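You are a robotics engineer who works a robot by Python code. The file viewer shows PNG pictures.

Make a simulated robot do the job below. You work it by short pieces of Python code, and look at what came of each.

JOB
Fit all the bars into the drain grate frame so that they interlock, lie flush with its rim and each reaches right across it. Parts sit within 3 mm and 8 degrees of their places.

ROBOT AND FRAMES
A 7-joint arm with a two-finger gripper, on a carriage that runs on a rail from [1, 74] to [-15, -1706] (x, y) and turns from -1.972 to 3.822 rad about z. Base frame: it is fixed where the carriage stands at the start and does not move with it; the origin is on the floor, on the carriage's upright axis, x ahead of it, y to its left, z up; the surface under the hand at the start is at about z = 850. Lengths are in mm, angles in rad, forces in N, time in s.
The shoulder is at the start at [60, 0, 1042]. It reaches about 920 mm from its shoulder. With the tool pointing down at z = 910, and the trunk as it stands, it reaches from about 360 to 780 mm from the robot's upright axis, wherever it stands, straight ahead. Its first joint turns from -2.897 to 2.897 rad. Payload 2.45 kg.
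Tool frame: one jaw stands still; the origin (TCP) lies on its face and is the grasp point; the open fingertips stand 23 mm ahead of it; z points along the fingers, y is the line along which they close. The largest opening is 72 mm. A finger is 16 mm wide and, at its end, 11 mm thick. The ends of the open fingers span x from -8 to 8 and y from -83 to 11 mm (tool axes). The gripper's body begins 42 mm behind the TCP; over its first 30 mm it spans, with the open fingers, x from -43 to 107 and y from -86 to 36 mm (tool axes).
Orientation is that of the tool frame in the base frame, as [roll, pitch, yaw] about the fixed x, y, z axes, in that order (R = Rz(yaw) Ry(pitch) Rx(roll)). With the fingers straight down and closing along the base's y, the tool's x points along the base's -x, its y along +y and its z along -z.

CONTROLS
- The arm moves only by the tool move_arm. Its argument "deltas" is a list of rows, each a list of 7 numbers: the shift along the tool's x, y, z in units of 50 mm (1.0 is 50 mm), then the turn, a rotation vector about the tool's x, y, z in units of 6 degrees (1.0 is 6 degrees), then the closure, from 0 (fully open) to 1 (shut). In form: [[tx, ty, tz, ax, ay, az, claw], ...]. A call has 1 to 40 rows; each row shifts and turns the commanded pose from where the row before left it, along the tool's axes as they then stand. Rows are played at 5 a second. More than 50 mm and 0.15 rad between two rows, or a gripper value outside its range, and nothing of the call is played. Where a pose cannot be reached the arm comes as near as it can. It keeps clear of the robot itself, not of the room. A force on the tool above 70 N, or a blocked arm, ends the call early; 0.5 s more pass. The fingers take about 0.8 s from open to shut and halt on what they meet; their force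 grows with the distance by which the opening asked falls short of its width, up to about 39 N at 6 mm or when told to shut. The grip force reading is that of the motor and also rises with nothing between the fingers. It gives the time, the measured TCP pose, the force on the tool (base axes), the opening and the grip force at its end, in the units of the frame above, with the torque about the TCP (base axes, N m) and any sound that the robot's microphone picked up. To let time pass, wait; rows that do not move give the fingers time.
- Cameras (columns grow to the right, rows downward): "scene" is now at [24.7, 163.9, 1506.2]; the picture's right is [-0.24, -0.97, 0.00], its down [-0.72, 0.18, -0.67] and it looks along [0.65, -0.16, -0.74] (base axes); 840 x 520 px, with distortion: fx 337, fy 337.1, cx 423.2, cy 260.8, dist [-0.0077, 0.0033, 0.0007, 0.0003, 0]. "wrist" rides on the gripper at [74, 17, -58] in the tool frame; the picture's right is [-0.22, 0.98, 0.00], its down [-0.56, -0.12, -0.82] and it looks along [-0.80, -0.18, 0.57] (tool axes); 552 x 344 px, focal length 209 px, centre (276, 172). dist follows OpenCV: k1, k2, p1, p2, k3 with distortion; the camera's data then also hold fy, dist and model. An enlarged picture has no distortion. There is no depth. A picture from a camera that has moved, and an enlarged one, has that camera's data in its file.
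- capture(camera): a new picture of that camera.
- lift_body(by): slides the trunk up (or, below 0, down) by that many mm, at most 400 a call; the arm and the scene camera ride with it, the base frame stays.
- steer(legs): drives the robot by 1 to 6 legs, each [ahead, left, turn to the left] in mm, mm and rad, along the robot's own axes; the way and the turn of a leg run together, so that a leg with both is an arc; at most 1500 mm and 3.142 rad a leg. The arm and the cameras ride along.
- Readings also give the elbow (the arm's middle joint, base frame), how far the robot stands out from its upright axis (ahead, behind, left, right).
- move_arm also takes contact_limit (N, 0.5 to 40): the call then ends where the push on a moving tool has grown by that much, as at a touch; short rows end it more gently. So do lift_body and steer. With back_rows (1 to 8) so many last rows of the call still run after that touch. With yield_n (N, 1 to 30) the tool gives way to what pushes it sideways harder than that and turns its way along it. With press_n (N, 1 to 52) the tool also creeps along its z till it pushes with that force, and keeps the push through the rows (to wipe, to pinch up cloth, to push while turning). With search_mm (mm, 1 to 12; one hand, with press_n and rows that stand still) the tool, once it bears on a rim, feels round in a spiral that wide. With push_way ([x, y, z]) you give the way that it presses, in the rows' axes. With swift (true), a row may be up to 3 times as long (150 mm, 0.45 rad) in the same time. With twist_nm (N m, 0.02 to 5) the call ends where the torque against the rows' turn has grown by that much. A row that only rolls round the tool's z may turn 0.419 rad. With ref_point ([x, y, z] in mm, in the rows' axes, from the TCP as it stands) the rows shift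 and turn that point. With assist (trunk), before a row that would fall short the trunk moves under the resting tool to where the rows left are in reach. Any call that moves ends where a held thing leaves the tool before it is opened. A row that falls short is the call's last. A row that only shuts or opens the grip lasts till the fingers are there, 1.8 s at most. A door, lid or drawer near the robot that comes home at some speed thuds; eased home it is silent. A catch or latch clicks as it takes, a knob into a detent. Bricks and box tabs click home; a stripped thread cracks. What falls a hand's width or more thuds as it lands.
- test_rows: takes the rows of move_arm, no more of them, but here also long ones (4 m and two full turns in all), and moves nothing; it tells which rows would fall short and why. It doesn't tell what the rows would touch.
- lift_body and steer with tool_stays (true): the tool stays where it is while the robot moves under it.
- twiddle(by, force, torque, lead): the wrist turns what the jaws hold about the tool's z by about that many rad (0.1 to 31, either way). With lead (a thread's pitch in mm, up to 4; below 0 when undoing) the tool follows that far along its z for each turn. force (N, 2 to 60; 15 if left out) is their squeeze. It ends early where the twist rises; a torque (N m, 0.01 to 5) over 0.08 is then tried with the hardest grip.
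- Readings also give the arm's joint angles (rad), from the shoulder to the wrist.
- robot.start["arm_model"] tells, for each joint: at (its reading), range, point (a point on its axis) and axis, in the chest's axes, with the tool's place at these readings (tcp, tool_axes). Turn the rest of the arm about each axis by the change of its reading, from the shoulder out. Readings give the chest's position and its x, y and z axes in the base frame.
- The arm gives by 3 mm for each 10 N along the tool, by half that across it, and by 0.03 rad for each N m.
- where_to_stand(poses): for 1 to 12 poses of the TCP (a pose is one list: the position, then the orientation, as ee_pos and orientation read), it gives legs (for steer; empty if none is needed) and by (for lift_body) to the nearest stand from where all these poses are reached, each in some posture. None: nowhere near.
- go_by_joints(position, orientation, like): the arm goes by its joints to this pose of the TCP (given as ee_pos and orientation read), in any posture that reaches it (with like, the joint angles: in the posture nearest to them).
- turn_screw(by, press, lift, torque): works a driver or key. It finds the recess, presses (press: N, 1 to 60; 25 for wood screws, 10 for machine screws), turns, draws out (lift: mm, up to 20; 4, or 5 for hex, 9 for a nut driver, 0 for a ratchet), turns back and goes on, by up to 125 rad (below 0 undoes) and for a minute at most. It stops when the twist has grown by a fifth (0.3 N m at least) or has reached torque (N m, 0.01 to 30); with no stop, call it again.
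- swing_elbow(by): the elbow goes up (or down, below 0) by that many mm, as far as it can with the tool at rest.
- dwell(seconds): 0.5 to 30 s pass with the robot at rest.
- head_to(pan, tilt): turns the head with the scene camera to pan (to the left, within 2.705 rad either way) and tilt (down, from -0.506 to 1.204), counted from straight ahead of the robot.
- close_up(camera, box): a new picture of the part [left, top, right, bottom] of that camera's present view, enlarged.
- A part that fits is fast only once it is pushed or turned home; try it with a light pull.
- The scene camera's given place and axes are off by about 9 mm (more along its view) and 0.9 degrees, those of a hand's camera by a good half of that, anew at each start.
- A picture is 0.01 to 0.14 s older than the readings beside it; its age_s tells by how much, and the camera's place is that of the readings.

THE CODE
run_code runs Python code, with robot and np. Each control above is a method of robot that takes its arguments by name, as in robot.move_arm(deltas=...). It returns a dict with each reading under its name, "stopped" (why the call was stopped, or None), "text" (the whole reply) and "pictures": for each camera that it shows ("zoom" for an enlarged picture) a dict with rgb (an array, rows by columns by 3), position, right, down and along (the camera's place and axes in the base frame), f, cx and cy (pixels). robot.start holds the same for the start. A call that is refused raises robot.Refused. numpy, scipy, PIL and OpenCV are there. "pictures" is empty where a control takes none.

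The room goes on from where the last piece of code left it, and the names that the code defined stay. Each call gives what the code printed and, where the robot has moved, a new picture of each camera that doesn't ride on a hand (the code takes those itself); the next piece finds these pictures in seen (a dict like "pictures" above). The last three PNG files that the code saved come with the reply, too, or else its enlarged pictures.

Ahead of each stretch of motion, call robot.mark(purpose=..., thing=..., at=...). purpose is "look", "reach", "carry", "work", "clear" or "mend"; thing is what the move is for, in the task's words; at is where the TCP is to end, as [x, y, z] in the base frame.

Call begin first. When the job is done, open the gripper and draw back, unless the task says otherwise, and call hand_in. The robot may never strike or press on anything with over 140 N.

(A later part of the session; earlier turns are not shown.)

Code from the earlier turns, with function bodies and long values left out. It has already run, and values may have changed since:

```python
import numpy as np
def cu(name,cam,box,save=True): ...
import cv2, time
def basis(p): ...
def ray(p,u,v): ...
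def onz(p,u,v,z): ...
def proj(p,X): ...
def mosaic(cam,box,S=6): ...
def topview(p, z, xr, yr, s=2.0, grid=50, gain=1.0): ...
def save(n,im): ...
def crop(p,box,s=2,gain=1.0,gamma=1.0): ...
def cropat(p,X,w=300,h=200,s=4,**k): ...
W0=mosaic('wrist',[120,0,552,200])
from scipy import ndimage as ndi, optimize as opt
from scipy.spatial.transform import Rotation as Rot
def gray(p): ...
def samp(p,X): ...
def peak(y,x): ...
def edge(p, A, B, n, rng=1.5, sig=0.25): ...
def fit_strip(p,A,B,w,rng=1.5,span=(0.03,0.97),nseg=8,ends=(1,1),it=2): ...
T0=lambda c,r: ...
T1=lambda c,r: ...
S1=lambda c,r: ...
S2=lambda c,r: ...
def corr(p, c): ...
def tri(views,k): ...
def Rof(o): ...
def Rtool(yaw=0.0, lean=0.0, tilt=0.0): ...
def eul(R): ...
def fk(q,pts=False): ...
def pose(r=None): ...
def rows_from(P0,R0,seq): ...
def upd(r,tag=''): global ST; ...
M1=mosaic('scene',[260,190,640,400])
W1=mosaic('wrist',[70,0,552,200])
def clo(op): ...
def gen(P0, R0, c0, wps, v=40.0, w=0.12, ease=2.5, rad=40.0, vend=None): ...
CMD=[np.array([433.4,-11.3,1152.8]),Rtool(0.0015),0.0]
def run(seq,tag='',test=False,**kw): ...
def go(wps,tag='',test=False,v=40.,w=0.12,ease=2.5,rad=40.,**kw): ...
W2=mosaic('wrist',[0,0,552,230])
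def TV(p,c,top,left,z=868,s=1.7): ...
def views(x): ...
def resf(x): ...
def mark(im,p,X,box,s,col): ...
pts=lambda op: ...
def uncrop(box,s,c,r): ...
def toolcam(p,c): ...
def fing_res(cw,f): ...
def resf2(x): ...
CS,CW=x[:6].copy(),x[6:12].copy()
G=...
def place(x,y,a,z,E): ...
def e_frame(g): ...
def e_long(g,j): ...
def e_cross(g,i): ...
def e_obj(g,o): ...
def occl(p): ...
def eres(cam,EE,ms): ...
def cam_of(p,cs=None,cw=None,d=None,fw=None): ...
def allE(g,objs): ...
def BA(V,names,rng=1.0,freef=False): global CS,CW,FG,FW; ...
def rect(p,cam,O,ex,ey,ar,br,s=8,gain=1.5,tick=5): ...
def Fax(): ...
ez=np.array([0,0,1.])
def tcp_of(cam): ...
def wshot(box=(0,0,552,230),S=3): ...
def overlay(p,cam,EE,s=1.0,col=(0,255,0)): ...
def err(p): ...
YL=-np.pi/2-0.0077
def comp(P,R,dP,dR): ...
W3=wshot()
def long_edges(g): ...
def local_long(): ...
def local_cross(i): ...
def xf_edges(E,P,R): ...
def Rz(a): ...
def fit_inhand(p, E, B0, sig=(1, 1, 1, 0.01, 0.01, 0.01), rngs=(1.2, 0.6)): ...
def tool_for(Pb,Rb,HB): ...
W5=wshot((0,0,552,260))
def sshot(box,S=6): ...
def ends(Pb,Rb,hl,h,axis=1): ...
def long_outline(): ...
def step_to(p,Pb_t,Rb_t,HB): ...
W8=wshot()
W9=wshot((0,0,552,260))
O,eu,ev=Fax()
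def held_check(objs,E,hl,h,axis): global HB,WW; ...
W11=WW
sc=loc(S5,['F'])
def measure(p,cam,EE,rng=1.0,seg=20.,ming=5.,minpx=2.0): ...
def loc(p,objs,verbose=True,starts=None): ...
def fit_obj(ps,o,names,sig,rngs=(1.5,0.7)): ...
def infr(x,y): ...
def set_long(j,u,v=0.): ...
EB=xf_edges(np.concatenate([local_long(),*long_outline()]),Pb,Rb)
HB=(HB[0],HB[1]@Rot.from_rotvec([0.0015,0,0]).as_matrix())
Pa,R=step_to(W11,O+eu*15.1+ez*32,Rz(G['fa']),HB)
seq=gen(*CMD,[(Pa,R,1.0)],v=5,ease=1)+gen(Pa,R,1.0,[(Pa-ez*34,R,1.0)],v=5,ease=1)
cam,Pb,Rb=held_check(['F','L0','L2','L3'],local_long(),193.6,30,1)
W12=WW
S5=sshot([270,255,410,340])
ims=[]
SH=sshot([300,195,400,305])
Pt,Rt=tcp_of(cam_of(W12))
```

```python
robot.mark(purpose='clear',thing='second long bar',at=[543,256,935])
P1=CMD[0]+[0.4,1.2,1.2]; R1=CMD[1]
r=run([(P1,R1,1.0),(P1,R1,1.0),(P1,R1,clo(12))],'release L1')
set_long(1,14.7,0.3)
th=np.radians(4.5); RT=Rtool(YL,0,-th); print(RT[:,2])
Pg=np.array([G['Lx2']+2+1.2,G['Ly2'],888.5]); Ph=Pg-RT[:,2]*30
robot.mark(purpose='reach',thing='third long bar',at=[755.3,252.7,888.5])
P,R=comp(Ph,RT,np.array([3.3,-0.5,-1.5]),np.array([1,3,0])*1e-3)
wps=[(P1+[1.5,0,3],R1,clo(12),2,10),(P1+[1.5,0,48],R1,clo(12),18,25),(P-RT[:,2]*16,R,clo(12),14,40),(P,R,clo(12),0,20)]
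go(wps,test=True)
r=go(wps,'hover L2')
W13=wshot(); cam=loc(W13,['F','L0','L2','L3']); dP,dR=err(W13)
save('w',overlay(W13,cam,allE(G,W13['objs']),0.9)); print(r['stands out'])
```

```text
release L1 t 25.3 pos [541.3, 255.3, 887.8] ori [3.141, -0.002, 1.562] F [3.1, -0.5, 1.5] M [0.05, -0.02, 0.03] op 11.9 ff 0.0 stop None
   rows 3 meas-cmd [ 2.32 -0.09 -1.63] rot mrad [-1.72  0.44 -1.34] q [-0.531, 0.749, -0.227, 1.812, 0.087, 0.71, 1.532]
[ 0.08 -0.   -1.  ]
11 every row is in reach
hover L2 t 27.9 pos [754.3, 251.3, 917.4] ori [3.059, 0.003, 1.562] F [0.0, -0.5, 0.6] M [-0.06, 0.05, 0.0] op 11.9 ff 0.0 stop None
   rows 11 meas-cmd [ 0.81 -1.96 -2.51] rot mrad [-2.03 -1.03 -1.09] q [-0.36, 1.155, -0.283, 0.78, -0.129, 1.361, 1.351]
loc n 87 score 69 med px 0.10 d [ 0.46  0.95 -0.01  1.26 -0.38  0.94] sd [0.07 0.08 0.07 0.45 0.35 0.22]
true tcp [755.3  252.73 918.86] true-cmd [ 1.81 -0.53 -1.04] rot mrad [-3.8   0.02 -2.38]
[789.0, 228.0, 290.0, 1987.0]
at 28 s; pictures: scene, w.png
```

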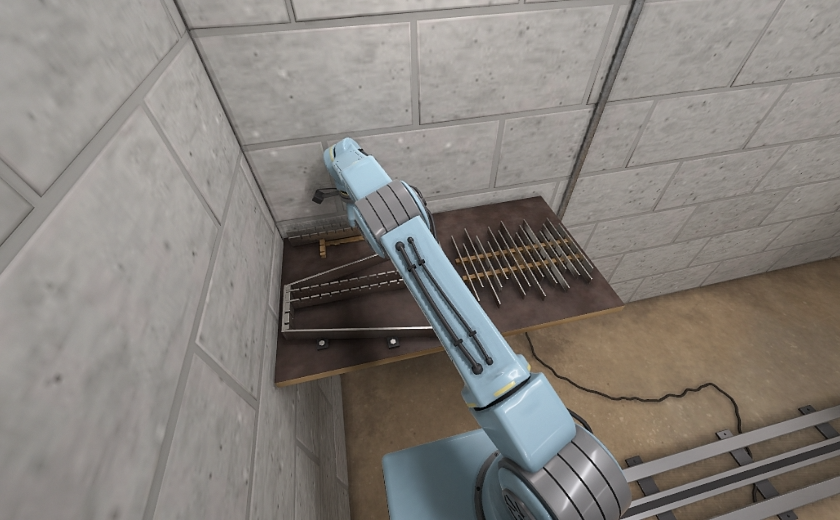

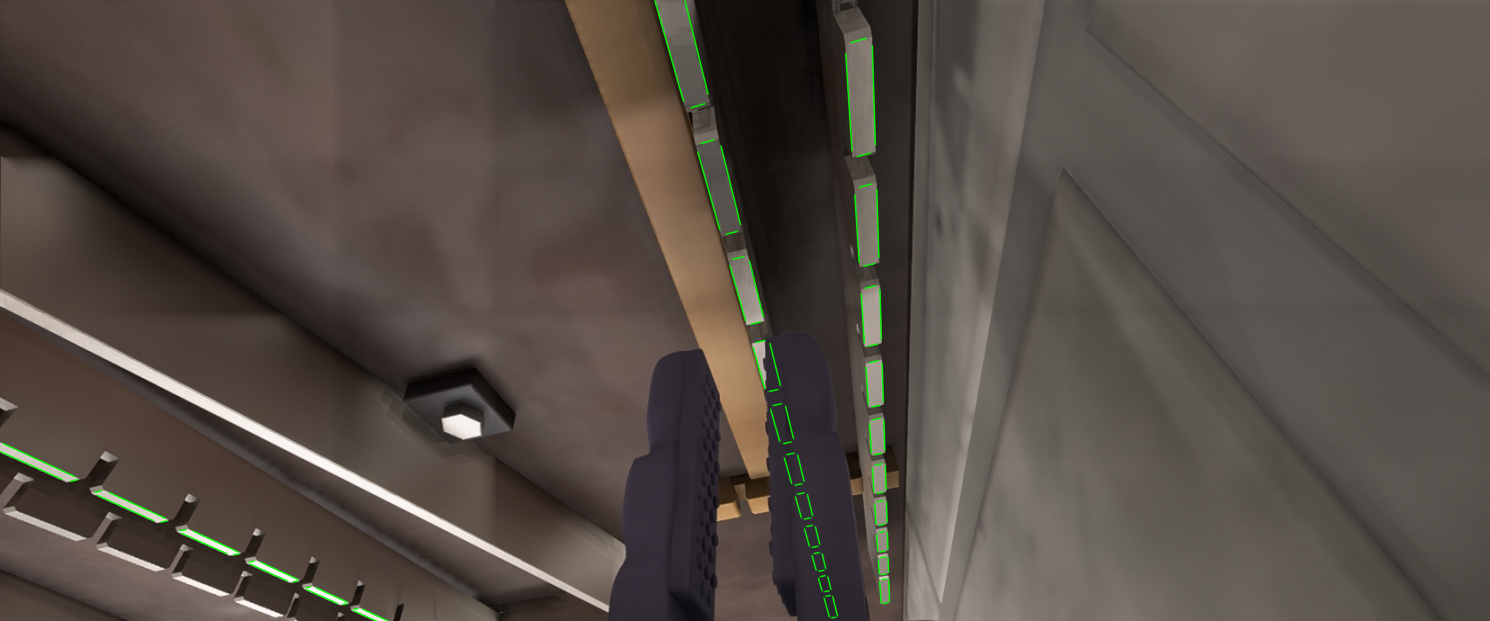

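```python
fit_obj([W13],'L1',['Lx1','Ly1'],[1,1]); print(infr(G['Lx1'],G['Ly1']))
zt=RT[:,2]; Pg=np.array([G['Lx2']+2+1.5,G['Ly2'],888.5])
Pa,R=comp(Pg-zt*22,RT,dP,dR); Pb_,_=comp(Pg-zt*6,RT,dP+[0,0,0.5],dR); Pc,_=comp([755.5,G['Ly2'],888.5],RT,dP+[0,0,1],dR)
seq=gen(*CMD,[(Pa,R,clo(12)),(Pb_,R,clo(12)),(Pc,R,clo(12))],v=12,rad=3,ease=1.5)+[(Pc,R,1.0)]
r=run(seq,'grip L2')
W14=wshot((0,0,552,260)); cam=loc(W14,['F','L0','L1','L3']); dP,dR=err(W14)
Pt,Rt=tcp_of(cam)
def nominal_inhand(Pt,Rt,Xtop,along,t,RB0):
    # bar clamped flat by the jaws, level along its length
    d=Rt.T@along; pitch=np.arctan2(d[2],d[0]) if d[0]>0 else np.arctan2(-d[2],-d[0])
    X=Rt.T@(np.array(Xtop)-Pt); X[1]=-t/2-0.17
    return X,Rot.from_euler('y',-pitch).as_matrix()@RB0
RBL=Rtool(-np.pi/2).T
B0=nominal_inhand(Pt,Rt,[753.8,G['Ly2'],G['zL']+0.1],ev,4,RBL)
HB=fit_inhand(W14,local_long(),B0,sig=(.3,.5,.3,.002,.005,.002))
save('w',overlay(W14,cam,np.concatenate([allE(G,W14['objs']),xf_edges(local_long(),Pt+Rt@HB[0],Rt@HB[1])]),0.9)); print(r['stands out'])
```

```text
L1 [14] {'Lx1': 539.0246, 'Ly1': 254.5973} sd [0.1049, 0.0687]
(14.48, 0.24)
grip L2 t 29.9 pos [753.8, 251.2, 887.0] ori [3.064, -0.003, 1.563] F [-2.3, -1.3, 0.6] M [-0.03, 0.06, -0.01] op 3.9 ff 37.3 stop None
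   rows 6 meas-cmd [ 0.11 -2.07 -1.54] rot mrad [-0.8   0.95 -2.47] q [-0.354, 1.197, -0.272, 0.784, -0.103, 1.309, 1.365]
loc n 70 score 50 med px 0.14 d [ 0.89  0.93 -0.49  0.82  1.35 -0.04] sd [0.08 0.08 0.09 0.53 0.44 0.2 ]
true tcp [755.93 253.09 887.65] true-cmd [ 2.24 -0.18 -0.9 ] rot mrad [-2.07  2.06 -3.3 ]
inhand n 11 med 0.11 [-0.03 -0.   -0.09 -0.02 -0.1   0.7 ] sd [0.08 0.12 0.18 1.95 4.99 1.31] bar in tool [-0.37 -2.2   2.15]
[790.0, 228.0, 290.0, 1987.0]
at 30 s; pictures: scene, w.png
```

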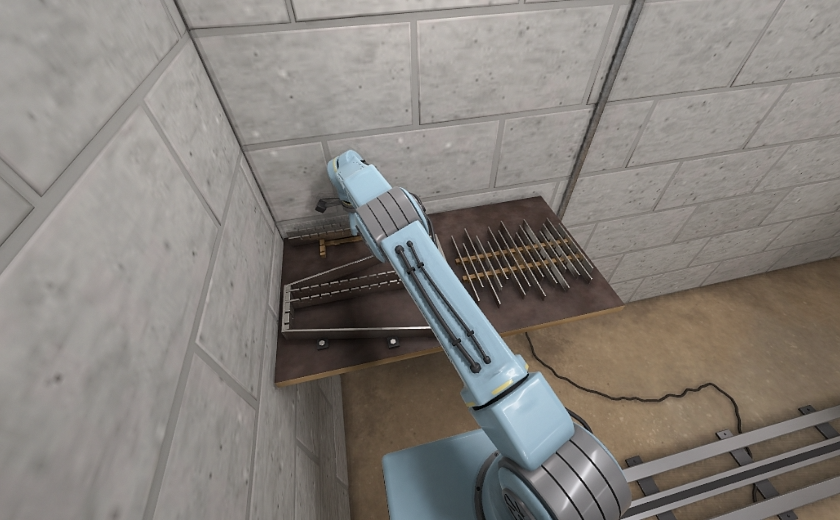

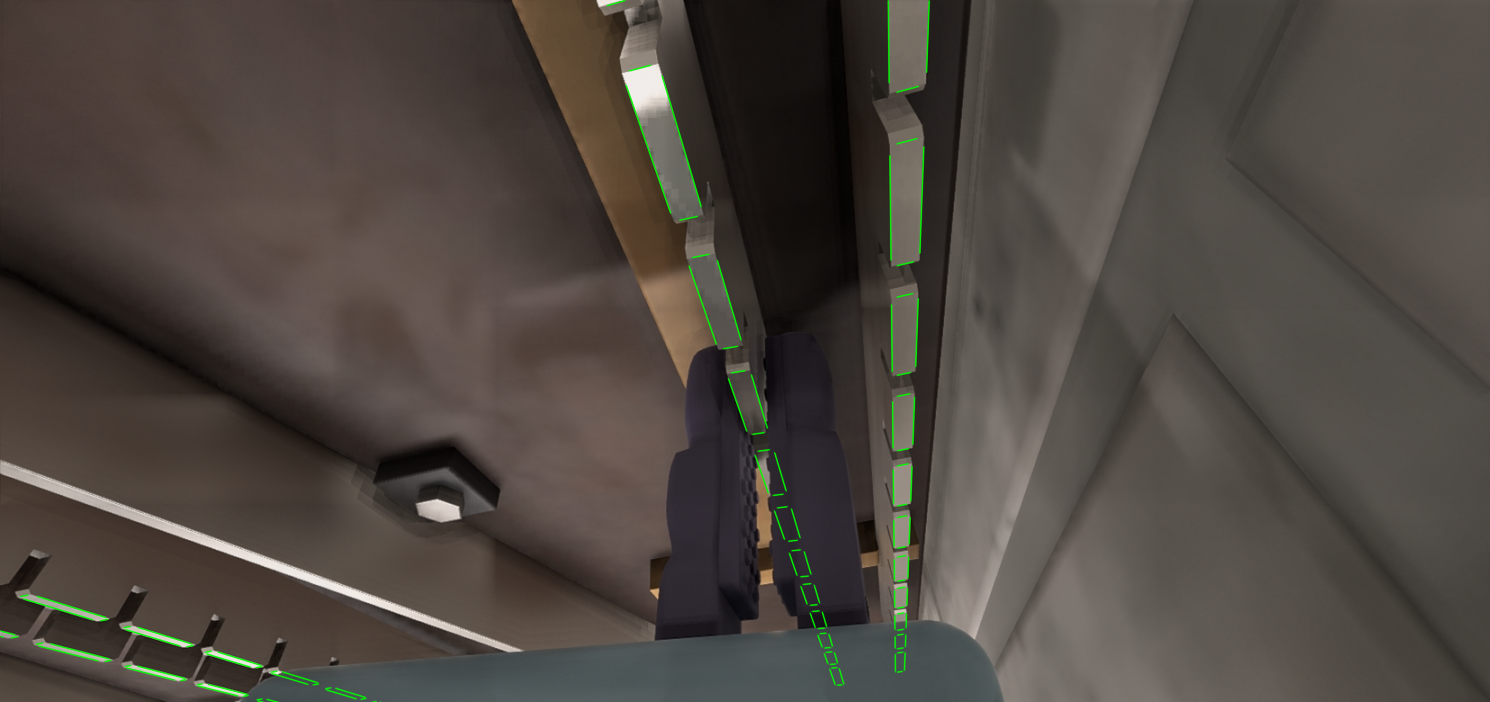

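```python
Pg,Rg=tool_for(O-eu*15+ez*34.5,Rz(G['fa']),HB)
robot.mark(purpose='carry',thing='third long bar into the third slots',at=(Pg-ez*34.5).tolist())
P,R=comp(Pg,Rg,np.array([2.6,1.0,-0.7]),np.array([-0.5,1,-1])*1e-3)
r=go([(CMD[0]-zt*52-[0.3,0,0],CMD[1],1.0,22,18),(P+ez*16,R,1.0,14,38),(P,R,1.0,0,18)],'carry L2')
cam,Pb,Rb=held_check(['F','L0','L1','L3'],local_long(),193.6,30,1); W15=WW
save('w',overlay(WW,cam,np.concatenate([allE(G,WW['objs']),xf_edges(local_long(),Pb,Rb)]),0.7))
S5=sshot([270,255,410,340]); sc=loc(S5,['F'])
EB=xf_edges(np.concatenate([local_long(),*long_outline()]),Pb,Rb)
save('c1',overlay(S5,sc,np.concatenate([e_frame(G),EB]),3)[600:1300,100:1600])
```

```text
carry L2 t 32.9 pos [511.1, 254.4, 922.0] ori [-3.14, 0.001, 1.563] F [0.2, -0.3, -3.1] M [0.02, -0.01, 0.0] op 3.9 ff 37.1 stop None
   rows 13 meas-cmd [ 1.95  0.47 -0.49] rot mrad [-3.15  2.51 -0.48] q [-0.574, 0.639, -0.248, 1.902, 0.059, 0.731, 1.559]
loc n 163 score 112 med px 0.17 d [-0.52  0.36  0.26  1.04  0.12  0.54] sd [0.05 0.05 0.03 0.25 0.22 0.27]
true tcp [511.68 256.04 922.35] true-cmd [ 2.53  2.1  -0.14] rot mrad [-3.91  0.44 -0.15]
inhand n 7 med 0.08 [ 0.03 -0.03  0.06 -0.02 -0.04 -0.27] sd [0.1  0.14 0.25 4.52 3.   1.67] bar in tool [-0.4  -2.18  2.09]
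bottom ends in frame axes [[-15.15, 194.56, 4.46], [-15.03, 0.96, 5.12], [-14.92, -192.64, 5.78]] rot [-3.42 -0.62  0.58]
loc n 64 score 48 med px 0.15 d [-0.12  0.44  0.12 -0.96  0.07 -0.5 ] sd [0.78 0.68 0.64 0.78 0.93 0.39]
at 33 s; pictures: scene, w.png, c1.png
```

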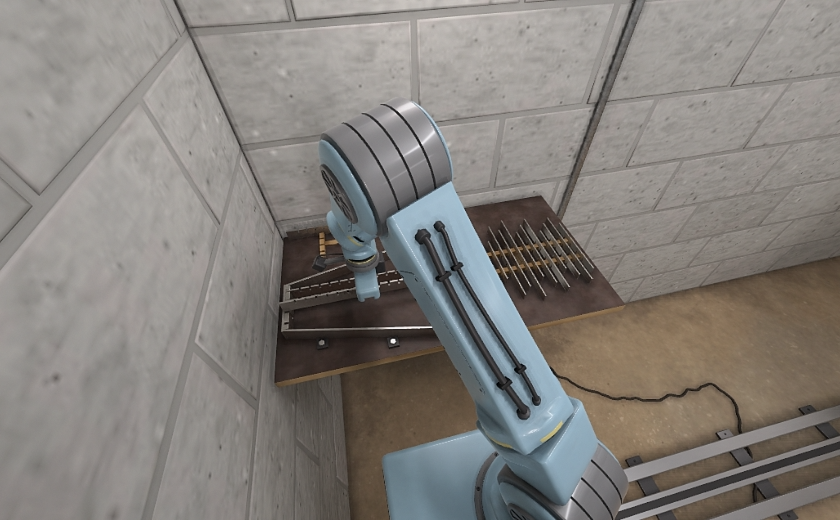

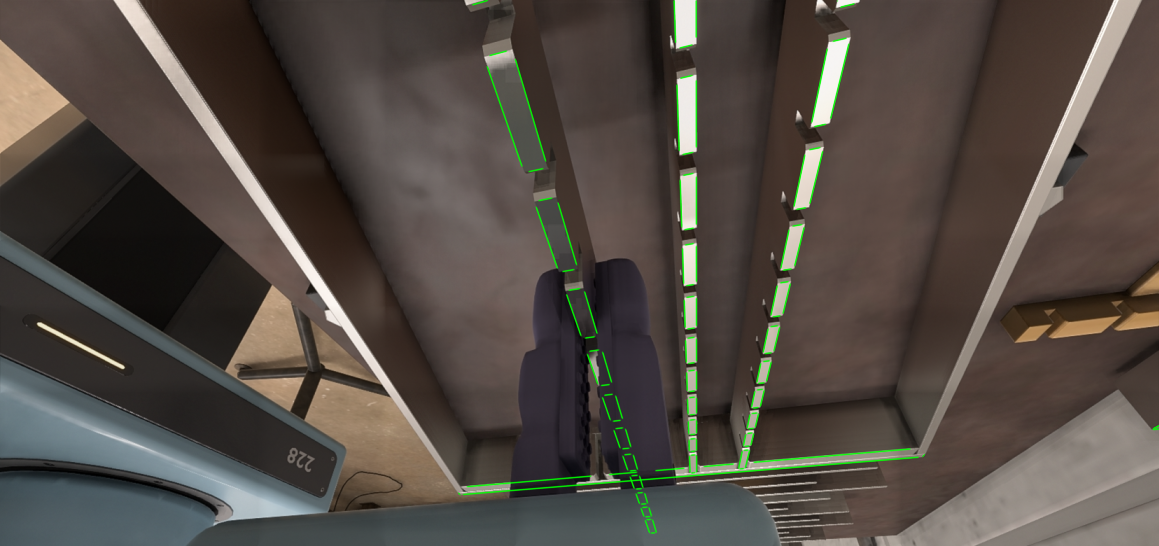

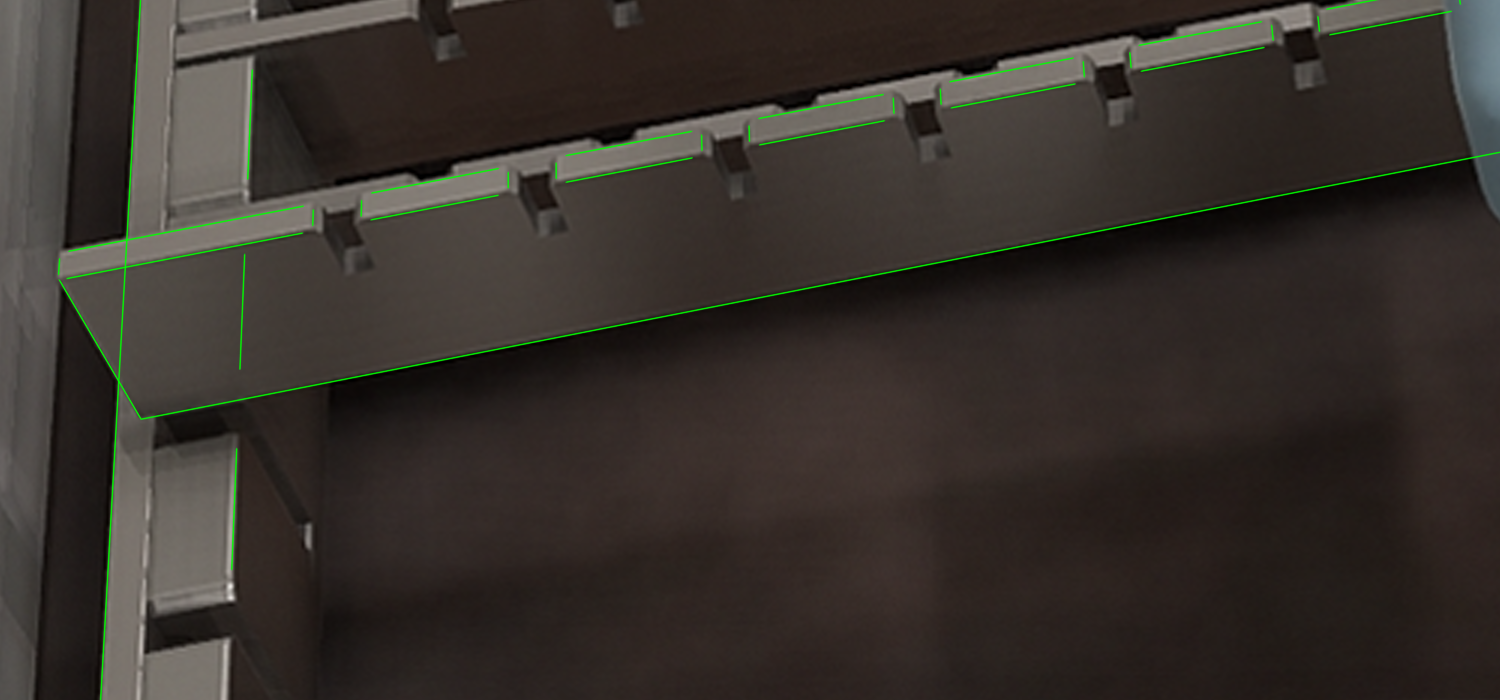

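```python
Pa,R=step_to(W15,O-eu*14.9+ev*0.1+ez*32,Rz(G['fa']),HB)
seq=gen(*CMD,[(Pa,R,1.0)],v=5,ease=1)+gen(Pa,R,1.0,[(Pa-ez*34+[0.6,0.3,0],R,1.0)],v=5,ease=1)
r=run(seq,'insert L2',contact_limit=12)
cam,Pb,Rb=held_check(['F','L0','L1','L3'],local_long(),193.6,30,1); W16=WW
S5=sshot([270,255,410,340]); save('c2',cv2.resize(S5['rgb'],None,fx=1.3,fy=1.3,interpolation=cv2.INTER_CUBIC))
```

```text
true tcp [511.68 256.04 922.35] true-cmd [ 2.53  2.1  -0.14] rot mrad [-3.91  0.44 -0.15]
insert L2 t 35.1 pos [513.1, 254.0, 901.2] ori [3.14, -0.001, 1.565] F [-0.5, -0.1, -1.9] M [0.23, 0.02, 0.04] op 3.9 ff 36.6 stop stopped in row 8: the force on the tool changed by as much as was asked; the commanded pose now lies on the row's line, as far along as the tool got
time: 35.1
ee_pos: [513.1, 254.0, 901.2]
orientation: [3.14, -0.001, 1.565]
wrist_force: [-0.5, -0.1, -1.9]
moment: [0.23, 0.02, 0.04]
opening: 3.9
finger_force: 36.6
joint angles: [-0.56, 0.675, -0.234, 1.913, 0.094, 0.675, 1.553]
elbow: [305.1, 211.8, 1332.2]
joints allow a turn about the tool's z of: [3.316, -5.585]
trunk travel left (down, up): [-523.0, 67.0]
robot x, y, heading: [1.7, 69.2, 0.001]
stands out: [567.0, 228.0, 292.0, 1987.0]
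chest position: [1.0, 70.0, 1039.3]
chest axes: [[1.0, -0.0017, -0.0001], [0.0017, 1.0, -0.0001], [0.0001, 0.0001, 1.0]]
head pan, tilt: [-0.239, 0.84]
stopped in row 8: the force on the tool changed by as much as was asked; the commanded pose now lies on the row's line, as far along as the tool got
   rows 10 meas-cmd [ 3.2   0.74 15.82] rot mrad [-4.6  -1.29  2.09] q [-0.56, 0.675, -0.234, 1.913, 0.094, 0.675, 1.553]
loc n 144 score 100 med px 0.21 d [-0.8   1.71  0.6   0.47 -0.26  1.07] sd [0.05 0.04 0.03 0.27 0.21 0.29]
true tcp [512.31 254.4  902.42] true-cmd [-0.79  0.4   1.22] rot mrad [-0.1  -1.72 -0.58]
inhand n 6 med 1.46 [ 0.54 -0.   -0.13 -3.09 -0.03 -2.19] sd [0.13 0.5  0.3  4.92 3.   1.86] bar in tool [-0.41 -1.64  2.22]
bottom ends in frame axes [[-13.65, 192.91, -15.69], [-13.76, -0.69, -14.95], [-13.86, -194.29, -14.21]] rot [-3.84 -3.49 -0.53]
at 35 s; pictures: scene, c2.png
```

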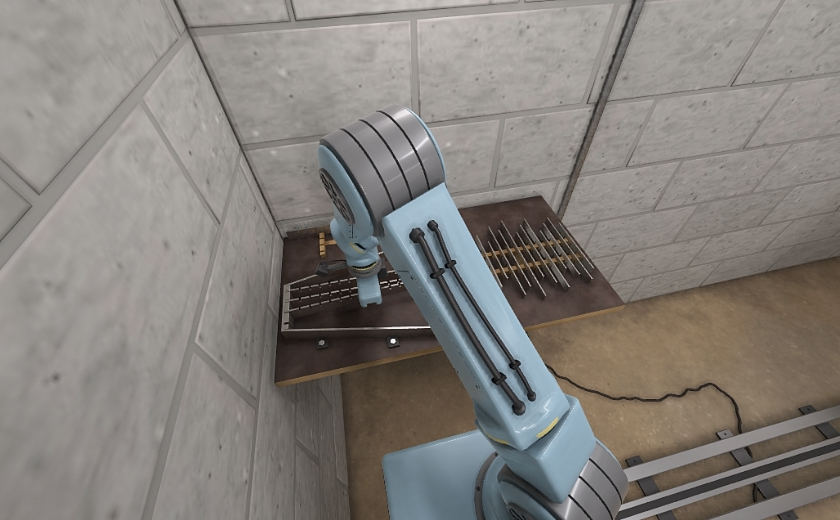

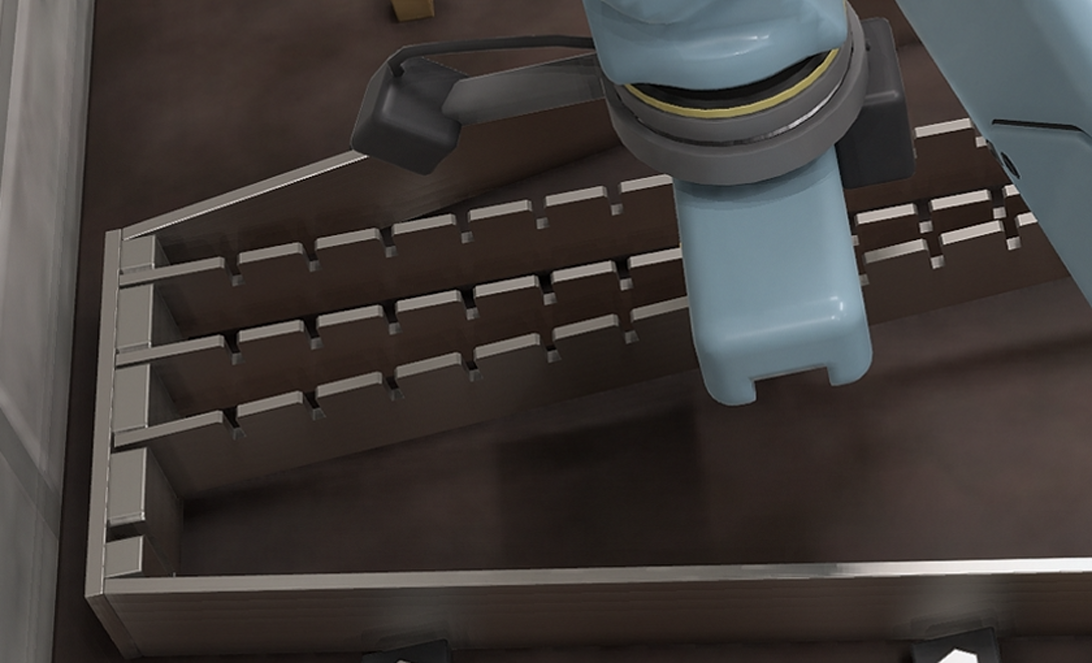

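```python
HBold=(np.array([-0.4,-2.18,2.09]),HB[1])
def fit_world(ps,E,Pb,Rb,sig,rngs=((2.5,6),(1.2,3),(0.6,2)),wmask=True):
    x=np.zeros(6); B=lambda x:(Pb+Rb@x[:3],Rb@Rot.from_rotvec(x[3:]).as_matrix()); cams=[cam_of(p) for p in ps]
    for rng,mp in rngs:
        MS=[]
        for p,c in zip(ps,cams):
            ms=measure(p,c,xf_edges(E,*B(x)),rng,seg=10,ming=2.5,minpx=mp)
            if p['cam']=='w' and wmask: ms=ms[(ms[:,2]-p['cy'])/p['f']<-0.08]
            MS.append(ms)
        def f(x):
            EE=xf_edges(E,*B(x)); r=[x/np.array(sig)]
            for c,ms in zip(cams,MS):
                e=eres(c,EE,ms)/((0.25+0.06*ms[:,3])*max(1,rng)); r.append(np.sign(e)*np.sqrt(np.log1p(e*e)))
            return np.concatenate(r)
        sol=opt.least_squares(f,x,x_scale=[1,1,1,.005,.005,.005]); x=sol.x
    print('world fit',[(len(ms),round(float(np.median(abs(eres(c,xf_edges(E,*B(x)),ms)))),2)) for c,ms in zip(cams,MS)],x*[1,1,1,1e3,1e3,1e3],'sd',np.sqrt(np.diag(np.linalg.inv(sol.jac.T@sol.jac)))*[1,1,1,1e3,1e3,1e3])
    return B(x)
sc=loc(S5,['F','L0','L1']); cam=cam_of(W16); Pt,Rt=tcp_of(cam)
Rb0=Rz(G['fa'])@Rot.from_rotvec([-0.076,0,0]).as_matrix(); Pb0=Pt+Rt@[0.3,-2.18,2.1]
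Pb,Rb=fit_world([W16,S5],local_long(),Pb0,Rb0,[.5,2,1,.02,.003,.003]); ends(Pb,Rb,193.6,30); ends(Pb,Rb,193.6,0)
HB=(Rt.T@(Pb-Pt),Rt.T@Rb); print(HB[0])
save('w',overlay(WW,cam,np.concatenate([allE(G,WW['objs']),xf_edges(local_long(),Pb,Rb)]),0.7))
EB=xf_edges(np.concatenate([local_long(),*long_outline()]),Pb,Rb)
save('c1',overlay(S5,sc,np.concatenate([e_frame(G),EB]),1.8))
```

```text
loc n 117 score 87 med px 0.12 d [ 0.17  0.32  1.32 -1.73 -0.69 -0.05] sd [0.68 0.48 0.32 0.6  0.85 0.3 ]
world fit [(10, 0.15), (53, 0.03)] [ 0.02 -0.06  0.16 -1.9   0.01  1.78] sd [0.06 0.04 0.08 1.39 2.96 1.09]
bottom ends in frame axes [[-14.73, 190.77, -29.63], [-14.39, -2.24, -14.57], [-14.04, -195.26, 0.5]] rot [-77.9    0.08   1.78]
bottom ends in frame axes [[-14.73, 193.1, 0.27], [-14.39, 0.09, 15.34], [-14.04, -192.92, 30.41]] rot [-77.9    0.08   1.78]
[ 0.26 -2.16  1.93]
at 35 s; pictures: w.png, c1.png
```

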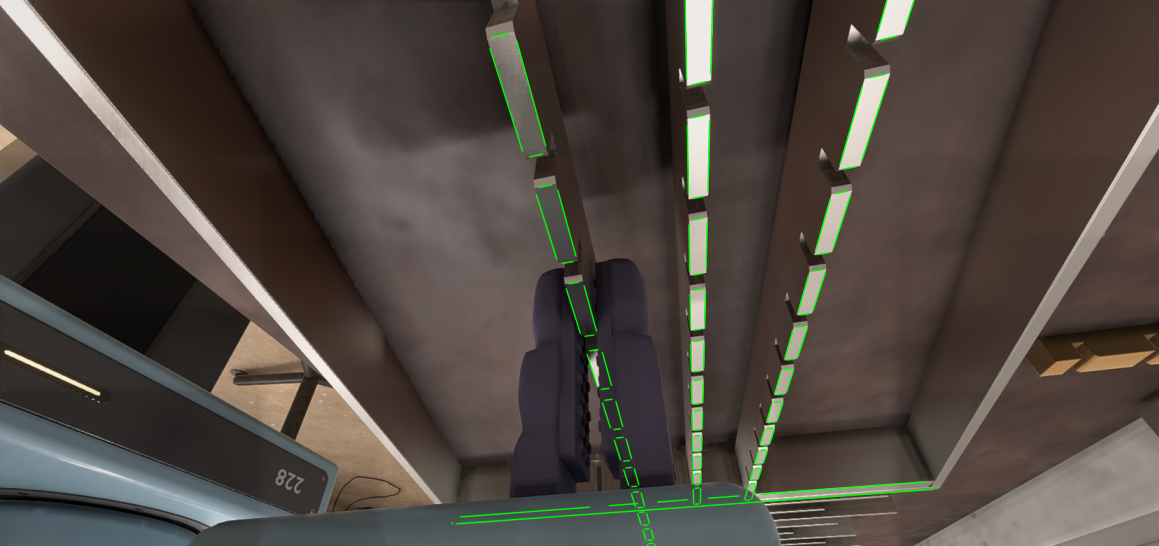

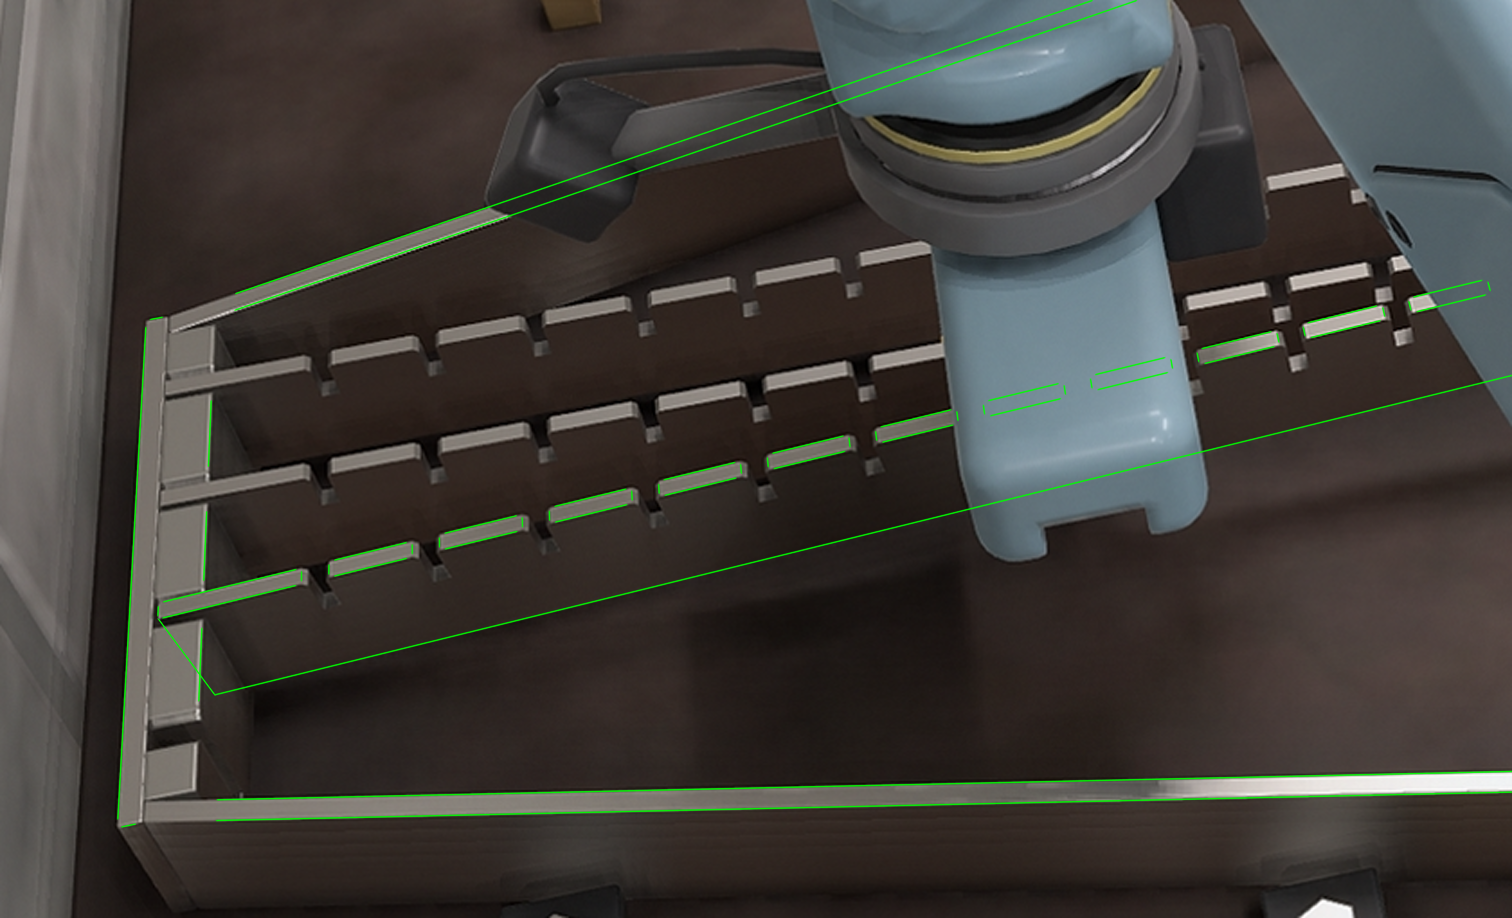

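```python
robot.mark(purpose='mend',thing='third long bar, levelled over its slots',at=[511.7,255,920])
CMD[1]=R.copy()
def bar_path(p,Pb0,Rb0,wps,HB,v=5,w=0.03,ease=1.2,rad=2):
    dP,dR=err(p); out=[]
    for Pb_,Rb_ in wps:
        Pg,Rg=tool_for(Pb_,Rb_,HB); out.append((*comp(Pg,Rg,dP,dR),1.0))
    return gen(*CMD,out,v=v,w=w,ease=ease,rad=rad)
seq=bar_path(W16,Pb,Rb,[(O-eu*14.8-ev*1.2+ez*35,Rz(G['fa'])),(O-eu*15+ev*0.2+ez*32.3,Rz(G['fa']))],HB)
r=run(seq,'level L2')
cam,Pb,Rb=held_check(['F','L0','L1','L3'],local_long(),193.6,30,1); W17=WW
S5=sshot([270,255,410,340]); sc=loc(S5,['F'])
Pb,Rb=fit_world([WW,S5],local_long(),Pb,Rb,[.3,.5,.5,.01,.002,.001]); ends(Pb,Rb,193.6,30)
Pt,Rt=tcp_of(cam); HB=(Rt.T@(Pb-Pt),Rt.T@Rb); print(HB[0])
EB=xf_edges(np.concatenate([local_long(),*long_outline()]),Pb,Rb)
save('c1',overlay(S5,sc,np.concatenate([e_frame(G),EB]),3)[600:1300,100:1600])
```

```text
true tcp [512.31 254.4  902.42] true-cmd [-0.79  0.4   1.22] rot mrad [-4.69 -3.    1.51]
level L2 t 36.5 pos [510.6, 253.0, 918.3] ori [-3.139, -0.085, 1.556] F [-0.6, 0.1, -3.0] M [-0.02, 0.0, -0.01] op 3.9 ff 37.7 stop None
   rows 6 meas-cmd [-1.88 -0.96  0.17] rot mrad [ 1.55  2.92 -4.64] q [-0.482, 0.628, -0.169, 1.93, 0.152, 0.682, 1.48]
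loc n 149 score 105 med px 0.18 d [-0.44  1.33  0.15  0.47  1.31 -0.03] sd [0.06 0.05 0.03 0.31 0.25 0.31]
true tcp [510.93 253.04 919.17] true-cmd [-1.56 -0.91  1.04] rot mrad [ 1.07  2.42 -2.19]
inhand n 8 med 0.10 [-0.04  0.07 -0.14 -1.39 -0.03  0.08] sd [0.1  0.12 0.27 4.57 3.   1.66] bar in tool [ 0.32 -2.2   2.07]
bottom ends in frame axes [[-15.27, 192.7, 2.83], [-15.97, -0.9, 1.99], [-16.67, -194.49, 1.16]] rot [ 4.34  5.44 -3.61]
loc n 66 score 51 med px 0.14 d [-0.13  0.48  0.05 -1.01  0.01 -0.48] sd [0.78 0.68 0.64 0.77 0.92 0.38]
world fit [(8, 0.14), (57, 0.1)] [ 0.06 -0.04  0.32 -1.44  0.23  0.24] sd [0.05 0.05 0.08 1.1  1.99 0.85]
bottom ends in frame axes [[-15.27, 192.62, 2.87], [-15.92, -0.98, 2.31], [-16.57, -194.58, 1.75]] rot [ 2.9   5.67 -3.37]
[ 0.31 -2.14  1.76]
at 37 s; pictures: scene, c1.png
```

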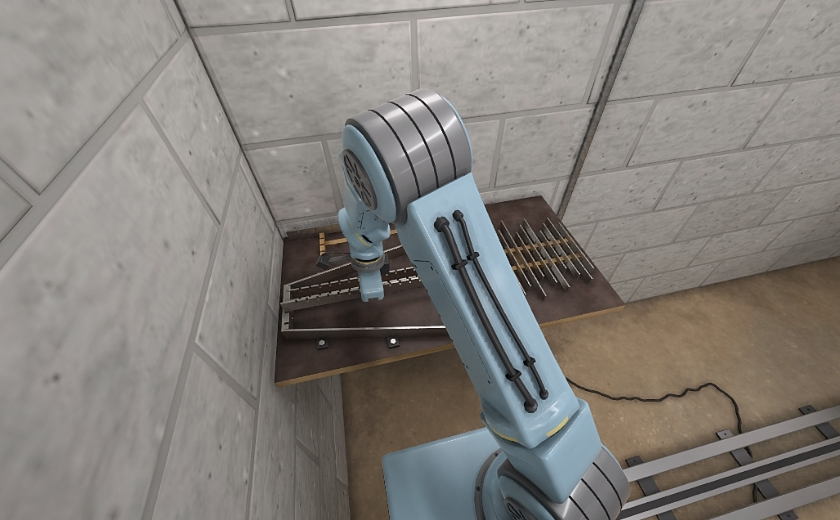

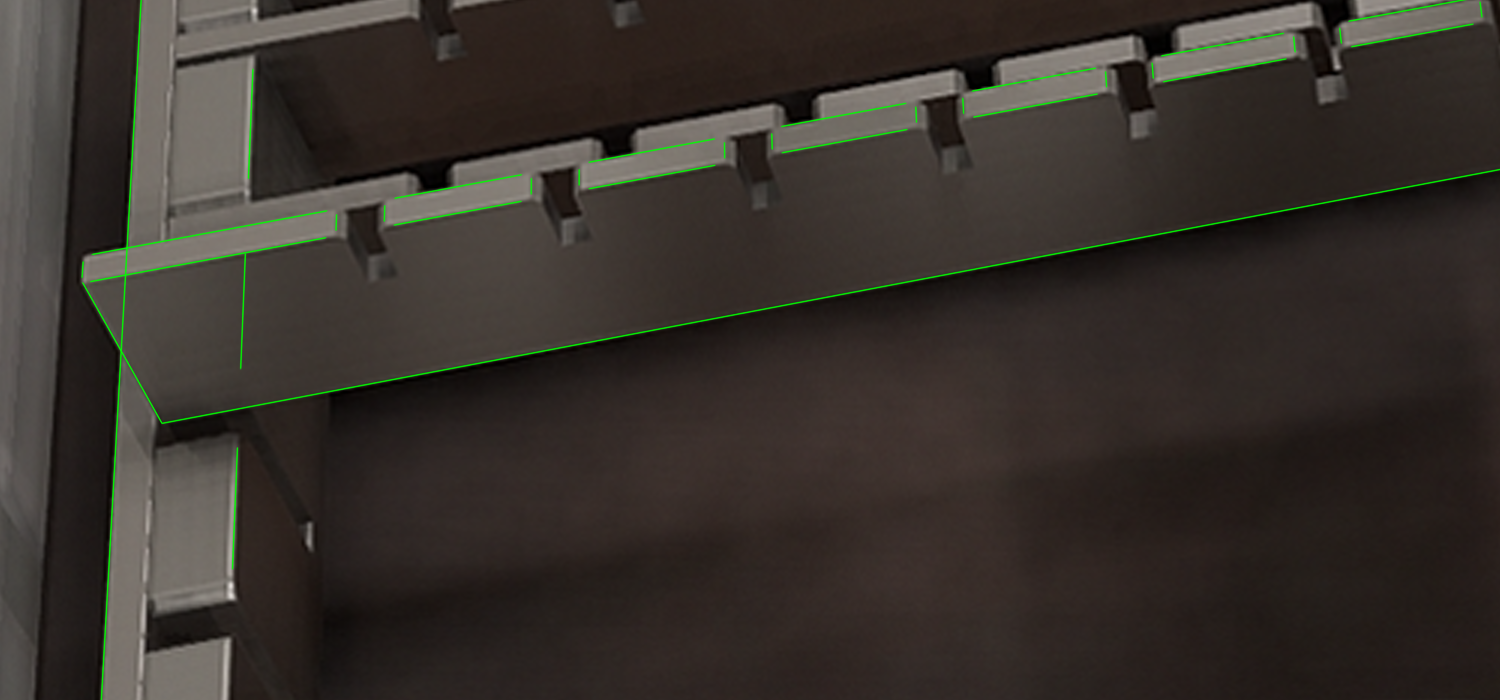

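```python
seq=bar_path(W17,Pb,Rb,[(O-eu*15+ev*0.15+ez*31.2,Rz(G['fa']))],HB)
r=run(seq,'centre L2')
cam,Pb,Rb=held_check(['F','L0','L1','L3'],local_long(),193.6,30,1); W18=WW
save('w',overlay(WW,cam,np.concatenate([allE(G,WW['objs']),xf_edges(local_long(),Pb,Rb)]),0.5))
```

```text
true tcp [510.93 253.04 919.17] true-cmd [-1.56 -0.91  1.04] rot mrad [ 1.07  2.42 -2.19]
centre L2 t 37.1 pos [512.1, 255.0, 916.8] ori [3.137, -0.082, 1.558] F [0.0, -0.4, -4.1] M [0.01, 0.01, 0.03] op 3.9 ff 36.9 stop None
   rows 2 meas-cmd [-1.14 -0.18 -0.24] rot mrad [ 1.43  1.44 -6.6 ] q [-0.487, 0.632, -0.171, 1.929, 0.154, 0.672, 1.485]
loc n 150 score 106 med px 0.19 d [-0.27  0.16 -0.12  0.17 -1.56  0.29] sd [0.06 0.05 0.03 0.3  0.24 0.3 ]
true tcp [512.26 254.4  918.13] true-cmd [-0.98 -0.79  1.09] rot mrad [ 1.96 -0.03 -5.78]
inhand n 9 med 0.12 [-0.05  0.09 -0.22 -1.39 -0.02  0.09] sd [0.1  0.15 0.22 4.56 3.   1.66] bar in tool [ 0.38 -2.19  1.98]
bottom ends in frame axes [[-13.71, 193.97, 0.93], [-14.39, 0.37, 1.02], [-15.07, -193.23, 1.12]] rot [-0.49 -2.46 -3.5 ]
at 37 s; pictures: scene, w.png
```

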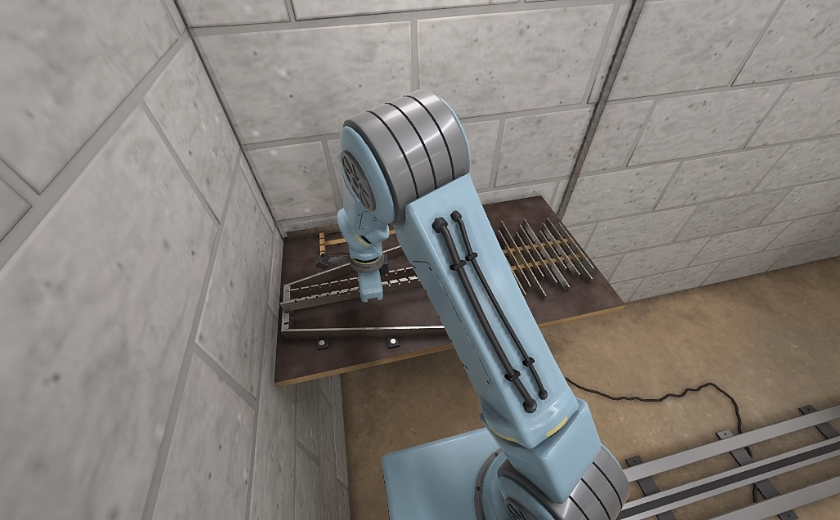

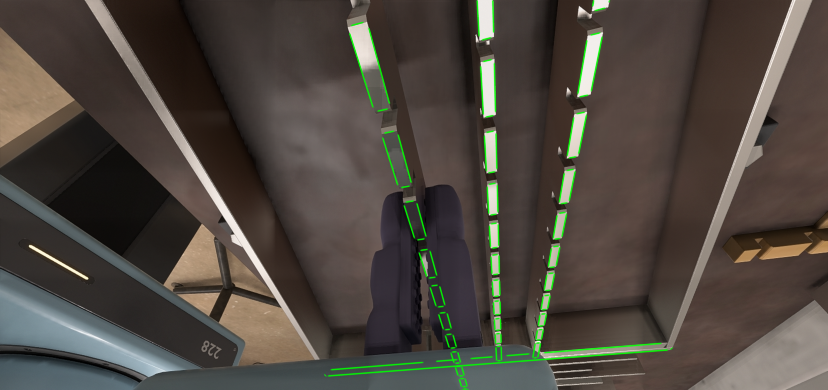

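```python
robot.mark(purpose='carry',thing='third long bar into the third slots',at=[511.7,254.3,887])
r=go([(CMD[0]+[-0.5,-0.15,-5],Rz(0.002)@CMD[1],1.0)],'enter L2',v=4,ease=1)
cam,Pb,Rb=held_check(['F','L0','L1','L3'],local_long(),193.6,30,1); W19=WW
S5=sshot([270,255,410,340]); sc=loc(S5,['F'])
Pb,Rb=fit_world([WW,S5],local_long(),Pb,Rb,[.3,.5,.5,.01,.002,.001]); ends(Pb,Rb,193.6,30)
EB=xf_edges(np.concatenate([local_long(),*long_outline()]),Pb,Rb)
save('c1',overlay(S5,sc,np.concatenate([e_frame(G),EB]),3)[600:1300,100:1600])
```

```text
enter L2 t 38.1 pos [510.9, 253.7, 912.5] ori [3.136, -0.084, 1.56] F [-0.2, -1.0, -3.9] M [0.03, 0.01, 0.05] op 3.9 ff 37.1 stop None
   rows 3 meas-cmd [-1.84 -1.33  0.46] rot mrad [ 3.42  0.43 -6.69] q [-0.483, 0.637, -0.166, 1.934, 0.162, 0.656, 1.484]
loc n 145 score 102 med px 0.19 d [ 0.43  0.41  0.03  0.61 -0.82  0.1 ] sd [0.05 0.05 0.03 0.3  0.24 0.3 ]
true tcp [511.43 254.44 913.7 ] true-cmd [-1.3  -0.59  1.66] rot mrad [ 3.32 -0.88 -6.34]
inhand n 9 med 0.07 [-0.02 -0.11 -0.13 -0.69  0.    0.19] sd [0.1  0.12 0.2  4.54 3.   1.66] bar in tool [ 0.25 -2.21  2.1 ]
bottom ends in frame axes [[-14.84, 193.91, -3.5], [-15.21, 0.31, -3.53], [-15.57, -193.29, -3.57]] rot [ 0.19 -3.31 -1.89]
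loc n 66 score 52 med px 0.13 d [-0.01  0.65 -0.13 -0.75  0.09 -0.41] sd [0.78 0.68 0.64 0.77 0.92 0.38]
world fit [(9, 0.19), (59, 0.04)] [ 0.12 -0.04  0.41  3.41 -0.05  0.05] sd [0.05 0.06 0.08 1.13 1.99 0.86]
bottom ends in frame axes [[-14.73, 193.98, -2.43], [-15.08, 0.38, -3.13], [-15.44, -193.22, -3.82]] rot [ 3.6  -3.36 -1.83]
at 38 s; pictures: scene, c1.png
```

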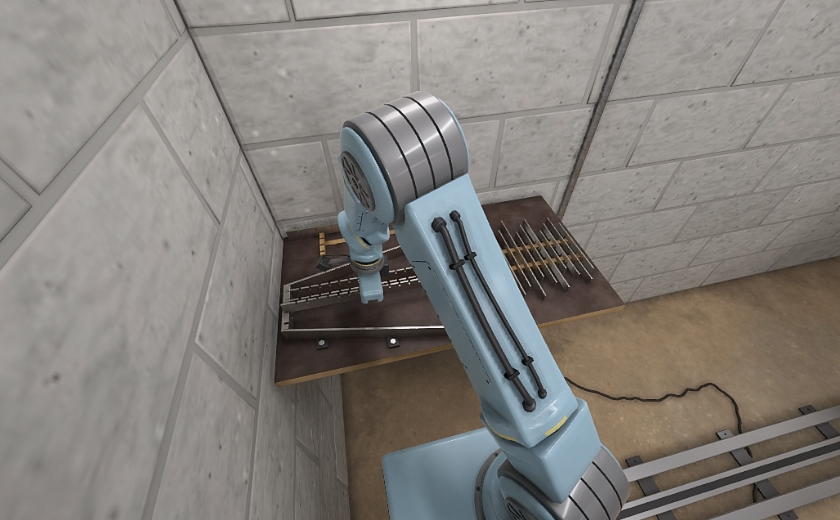

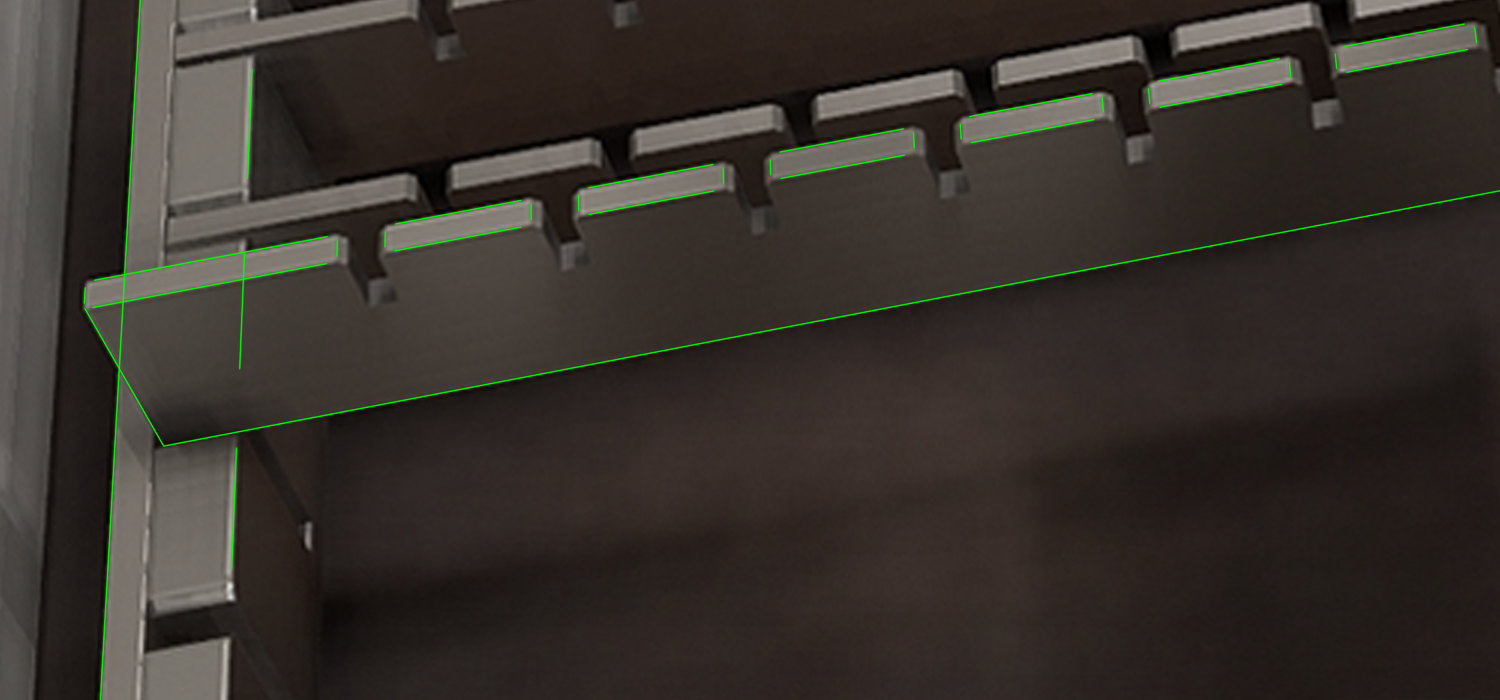

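```python
r=go([(CMD[0]+[0.3,0,-29],CMD[1],1.0)],'home L2',v=5,ease=1,contact_limit=14)
cam,Pb,Rb=held_check(['F','L0','L1','L3'],local_long(),193.6,30,1); W20=WW
S5=sshot([270,255,410,340]); sc=loc(S5,['F'])
Pb,Rb=fit_world([WW,S5],local_long(),Pb,Rb,[.3,.5,.5,.01,.002,.001]); ends(Pb,Rb,193.6,30)
save('c2',cv2.resize(S5['rgb'],None,fx=1.3,fy=1.3,interpolation=cv2.INTER_CUBIC))
```

```text
home L2 t 39.7 pos [511.8, 251.5, 885.8] ori [3.14, -0.079, 1.562] F [-1.1, 1.0, 5.2] M [-0.19, 0.06, -0.04] op 3.9 ff 36.9 stop None
   rows 7 meas-cmd [-1.24 -3.53  2.76] rot mrad [-1.55  4.45 -4.37] q [-0.469, 0.691, -0.15, 1.937, 0.197, 0.595, 1.477]
loc n 104 score 76 med px 0.20 d [-0.64  1.18  0.3  -0.87 -0.02  0.96] sd [0.05 0.05 0.04 0.37 0.25 0.36]
true tcp [511.9  253.77 887.42] true-cmd [-1.13 -1.26  4.38] rot mrad [-0.91  2.69 -3.85]
inhand n 11 med 0.12 [ 0.07 -0.04  0.14  0.73 -0.   -0.07] sd [0.08 0.11 0.19 4.56 3.   1.5 ] bar in tool [ 0.23 -2.14  1.96]
bottom ends in frame axes [[-14.88, 193.09, -30.31], [-14.78, -0.51, -29.67], [-14.67, -194.11, -29.02]] rot [-3.32  0.23  0.54]
loc n 62 score 48 med px 0.13 d [ 0.03  0.88 -0.51 -0.58 -0.2  -0.49] sd [0.78 0.69 0.65 0.79 0.93 0.38]
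world fit [(11, 0.17), (56, 0.04)] [ 0.06 -0.08  0.12  3.98 -0.1   0.02] sd [0.05 0.05 0.07 1.1  1.99 0.8 ]
bottom ends in frame axes [[-14.82, 193.13, -29.42], [-14.71, -0.47, -29.55], [-14.61, -194.07, -29.67]] rot [0.66 0.13 0.55]
at 40 s; pictures: scene, c2.png
```

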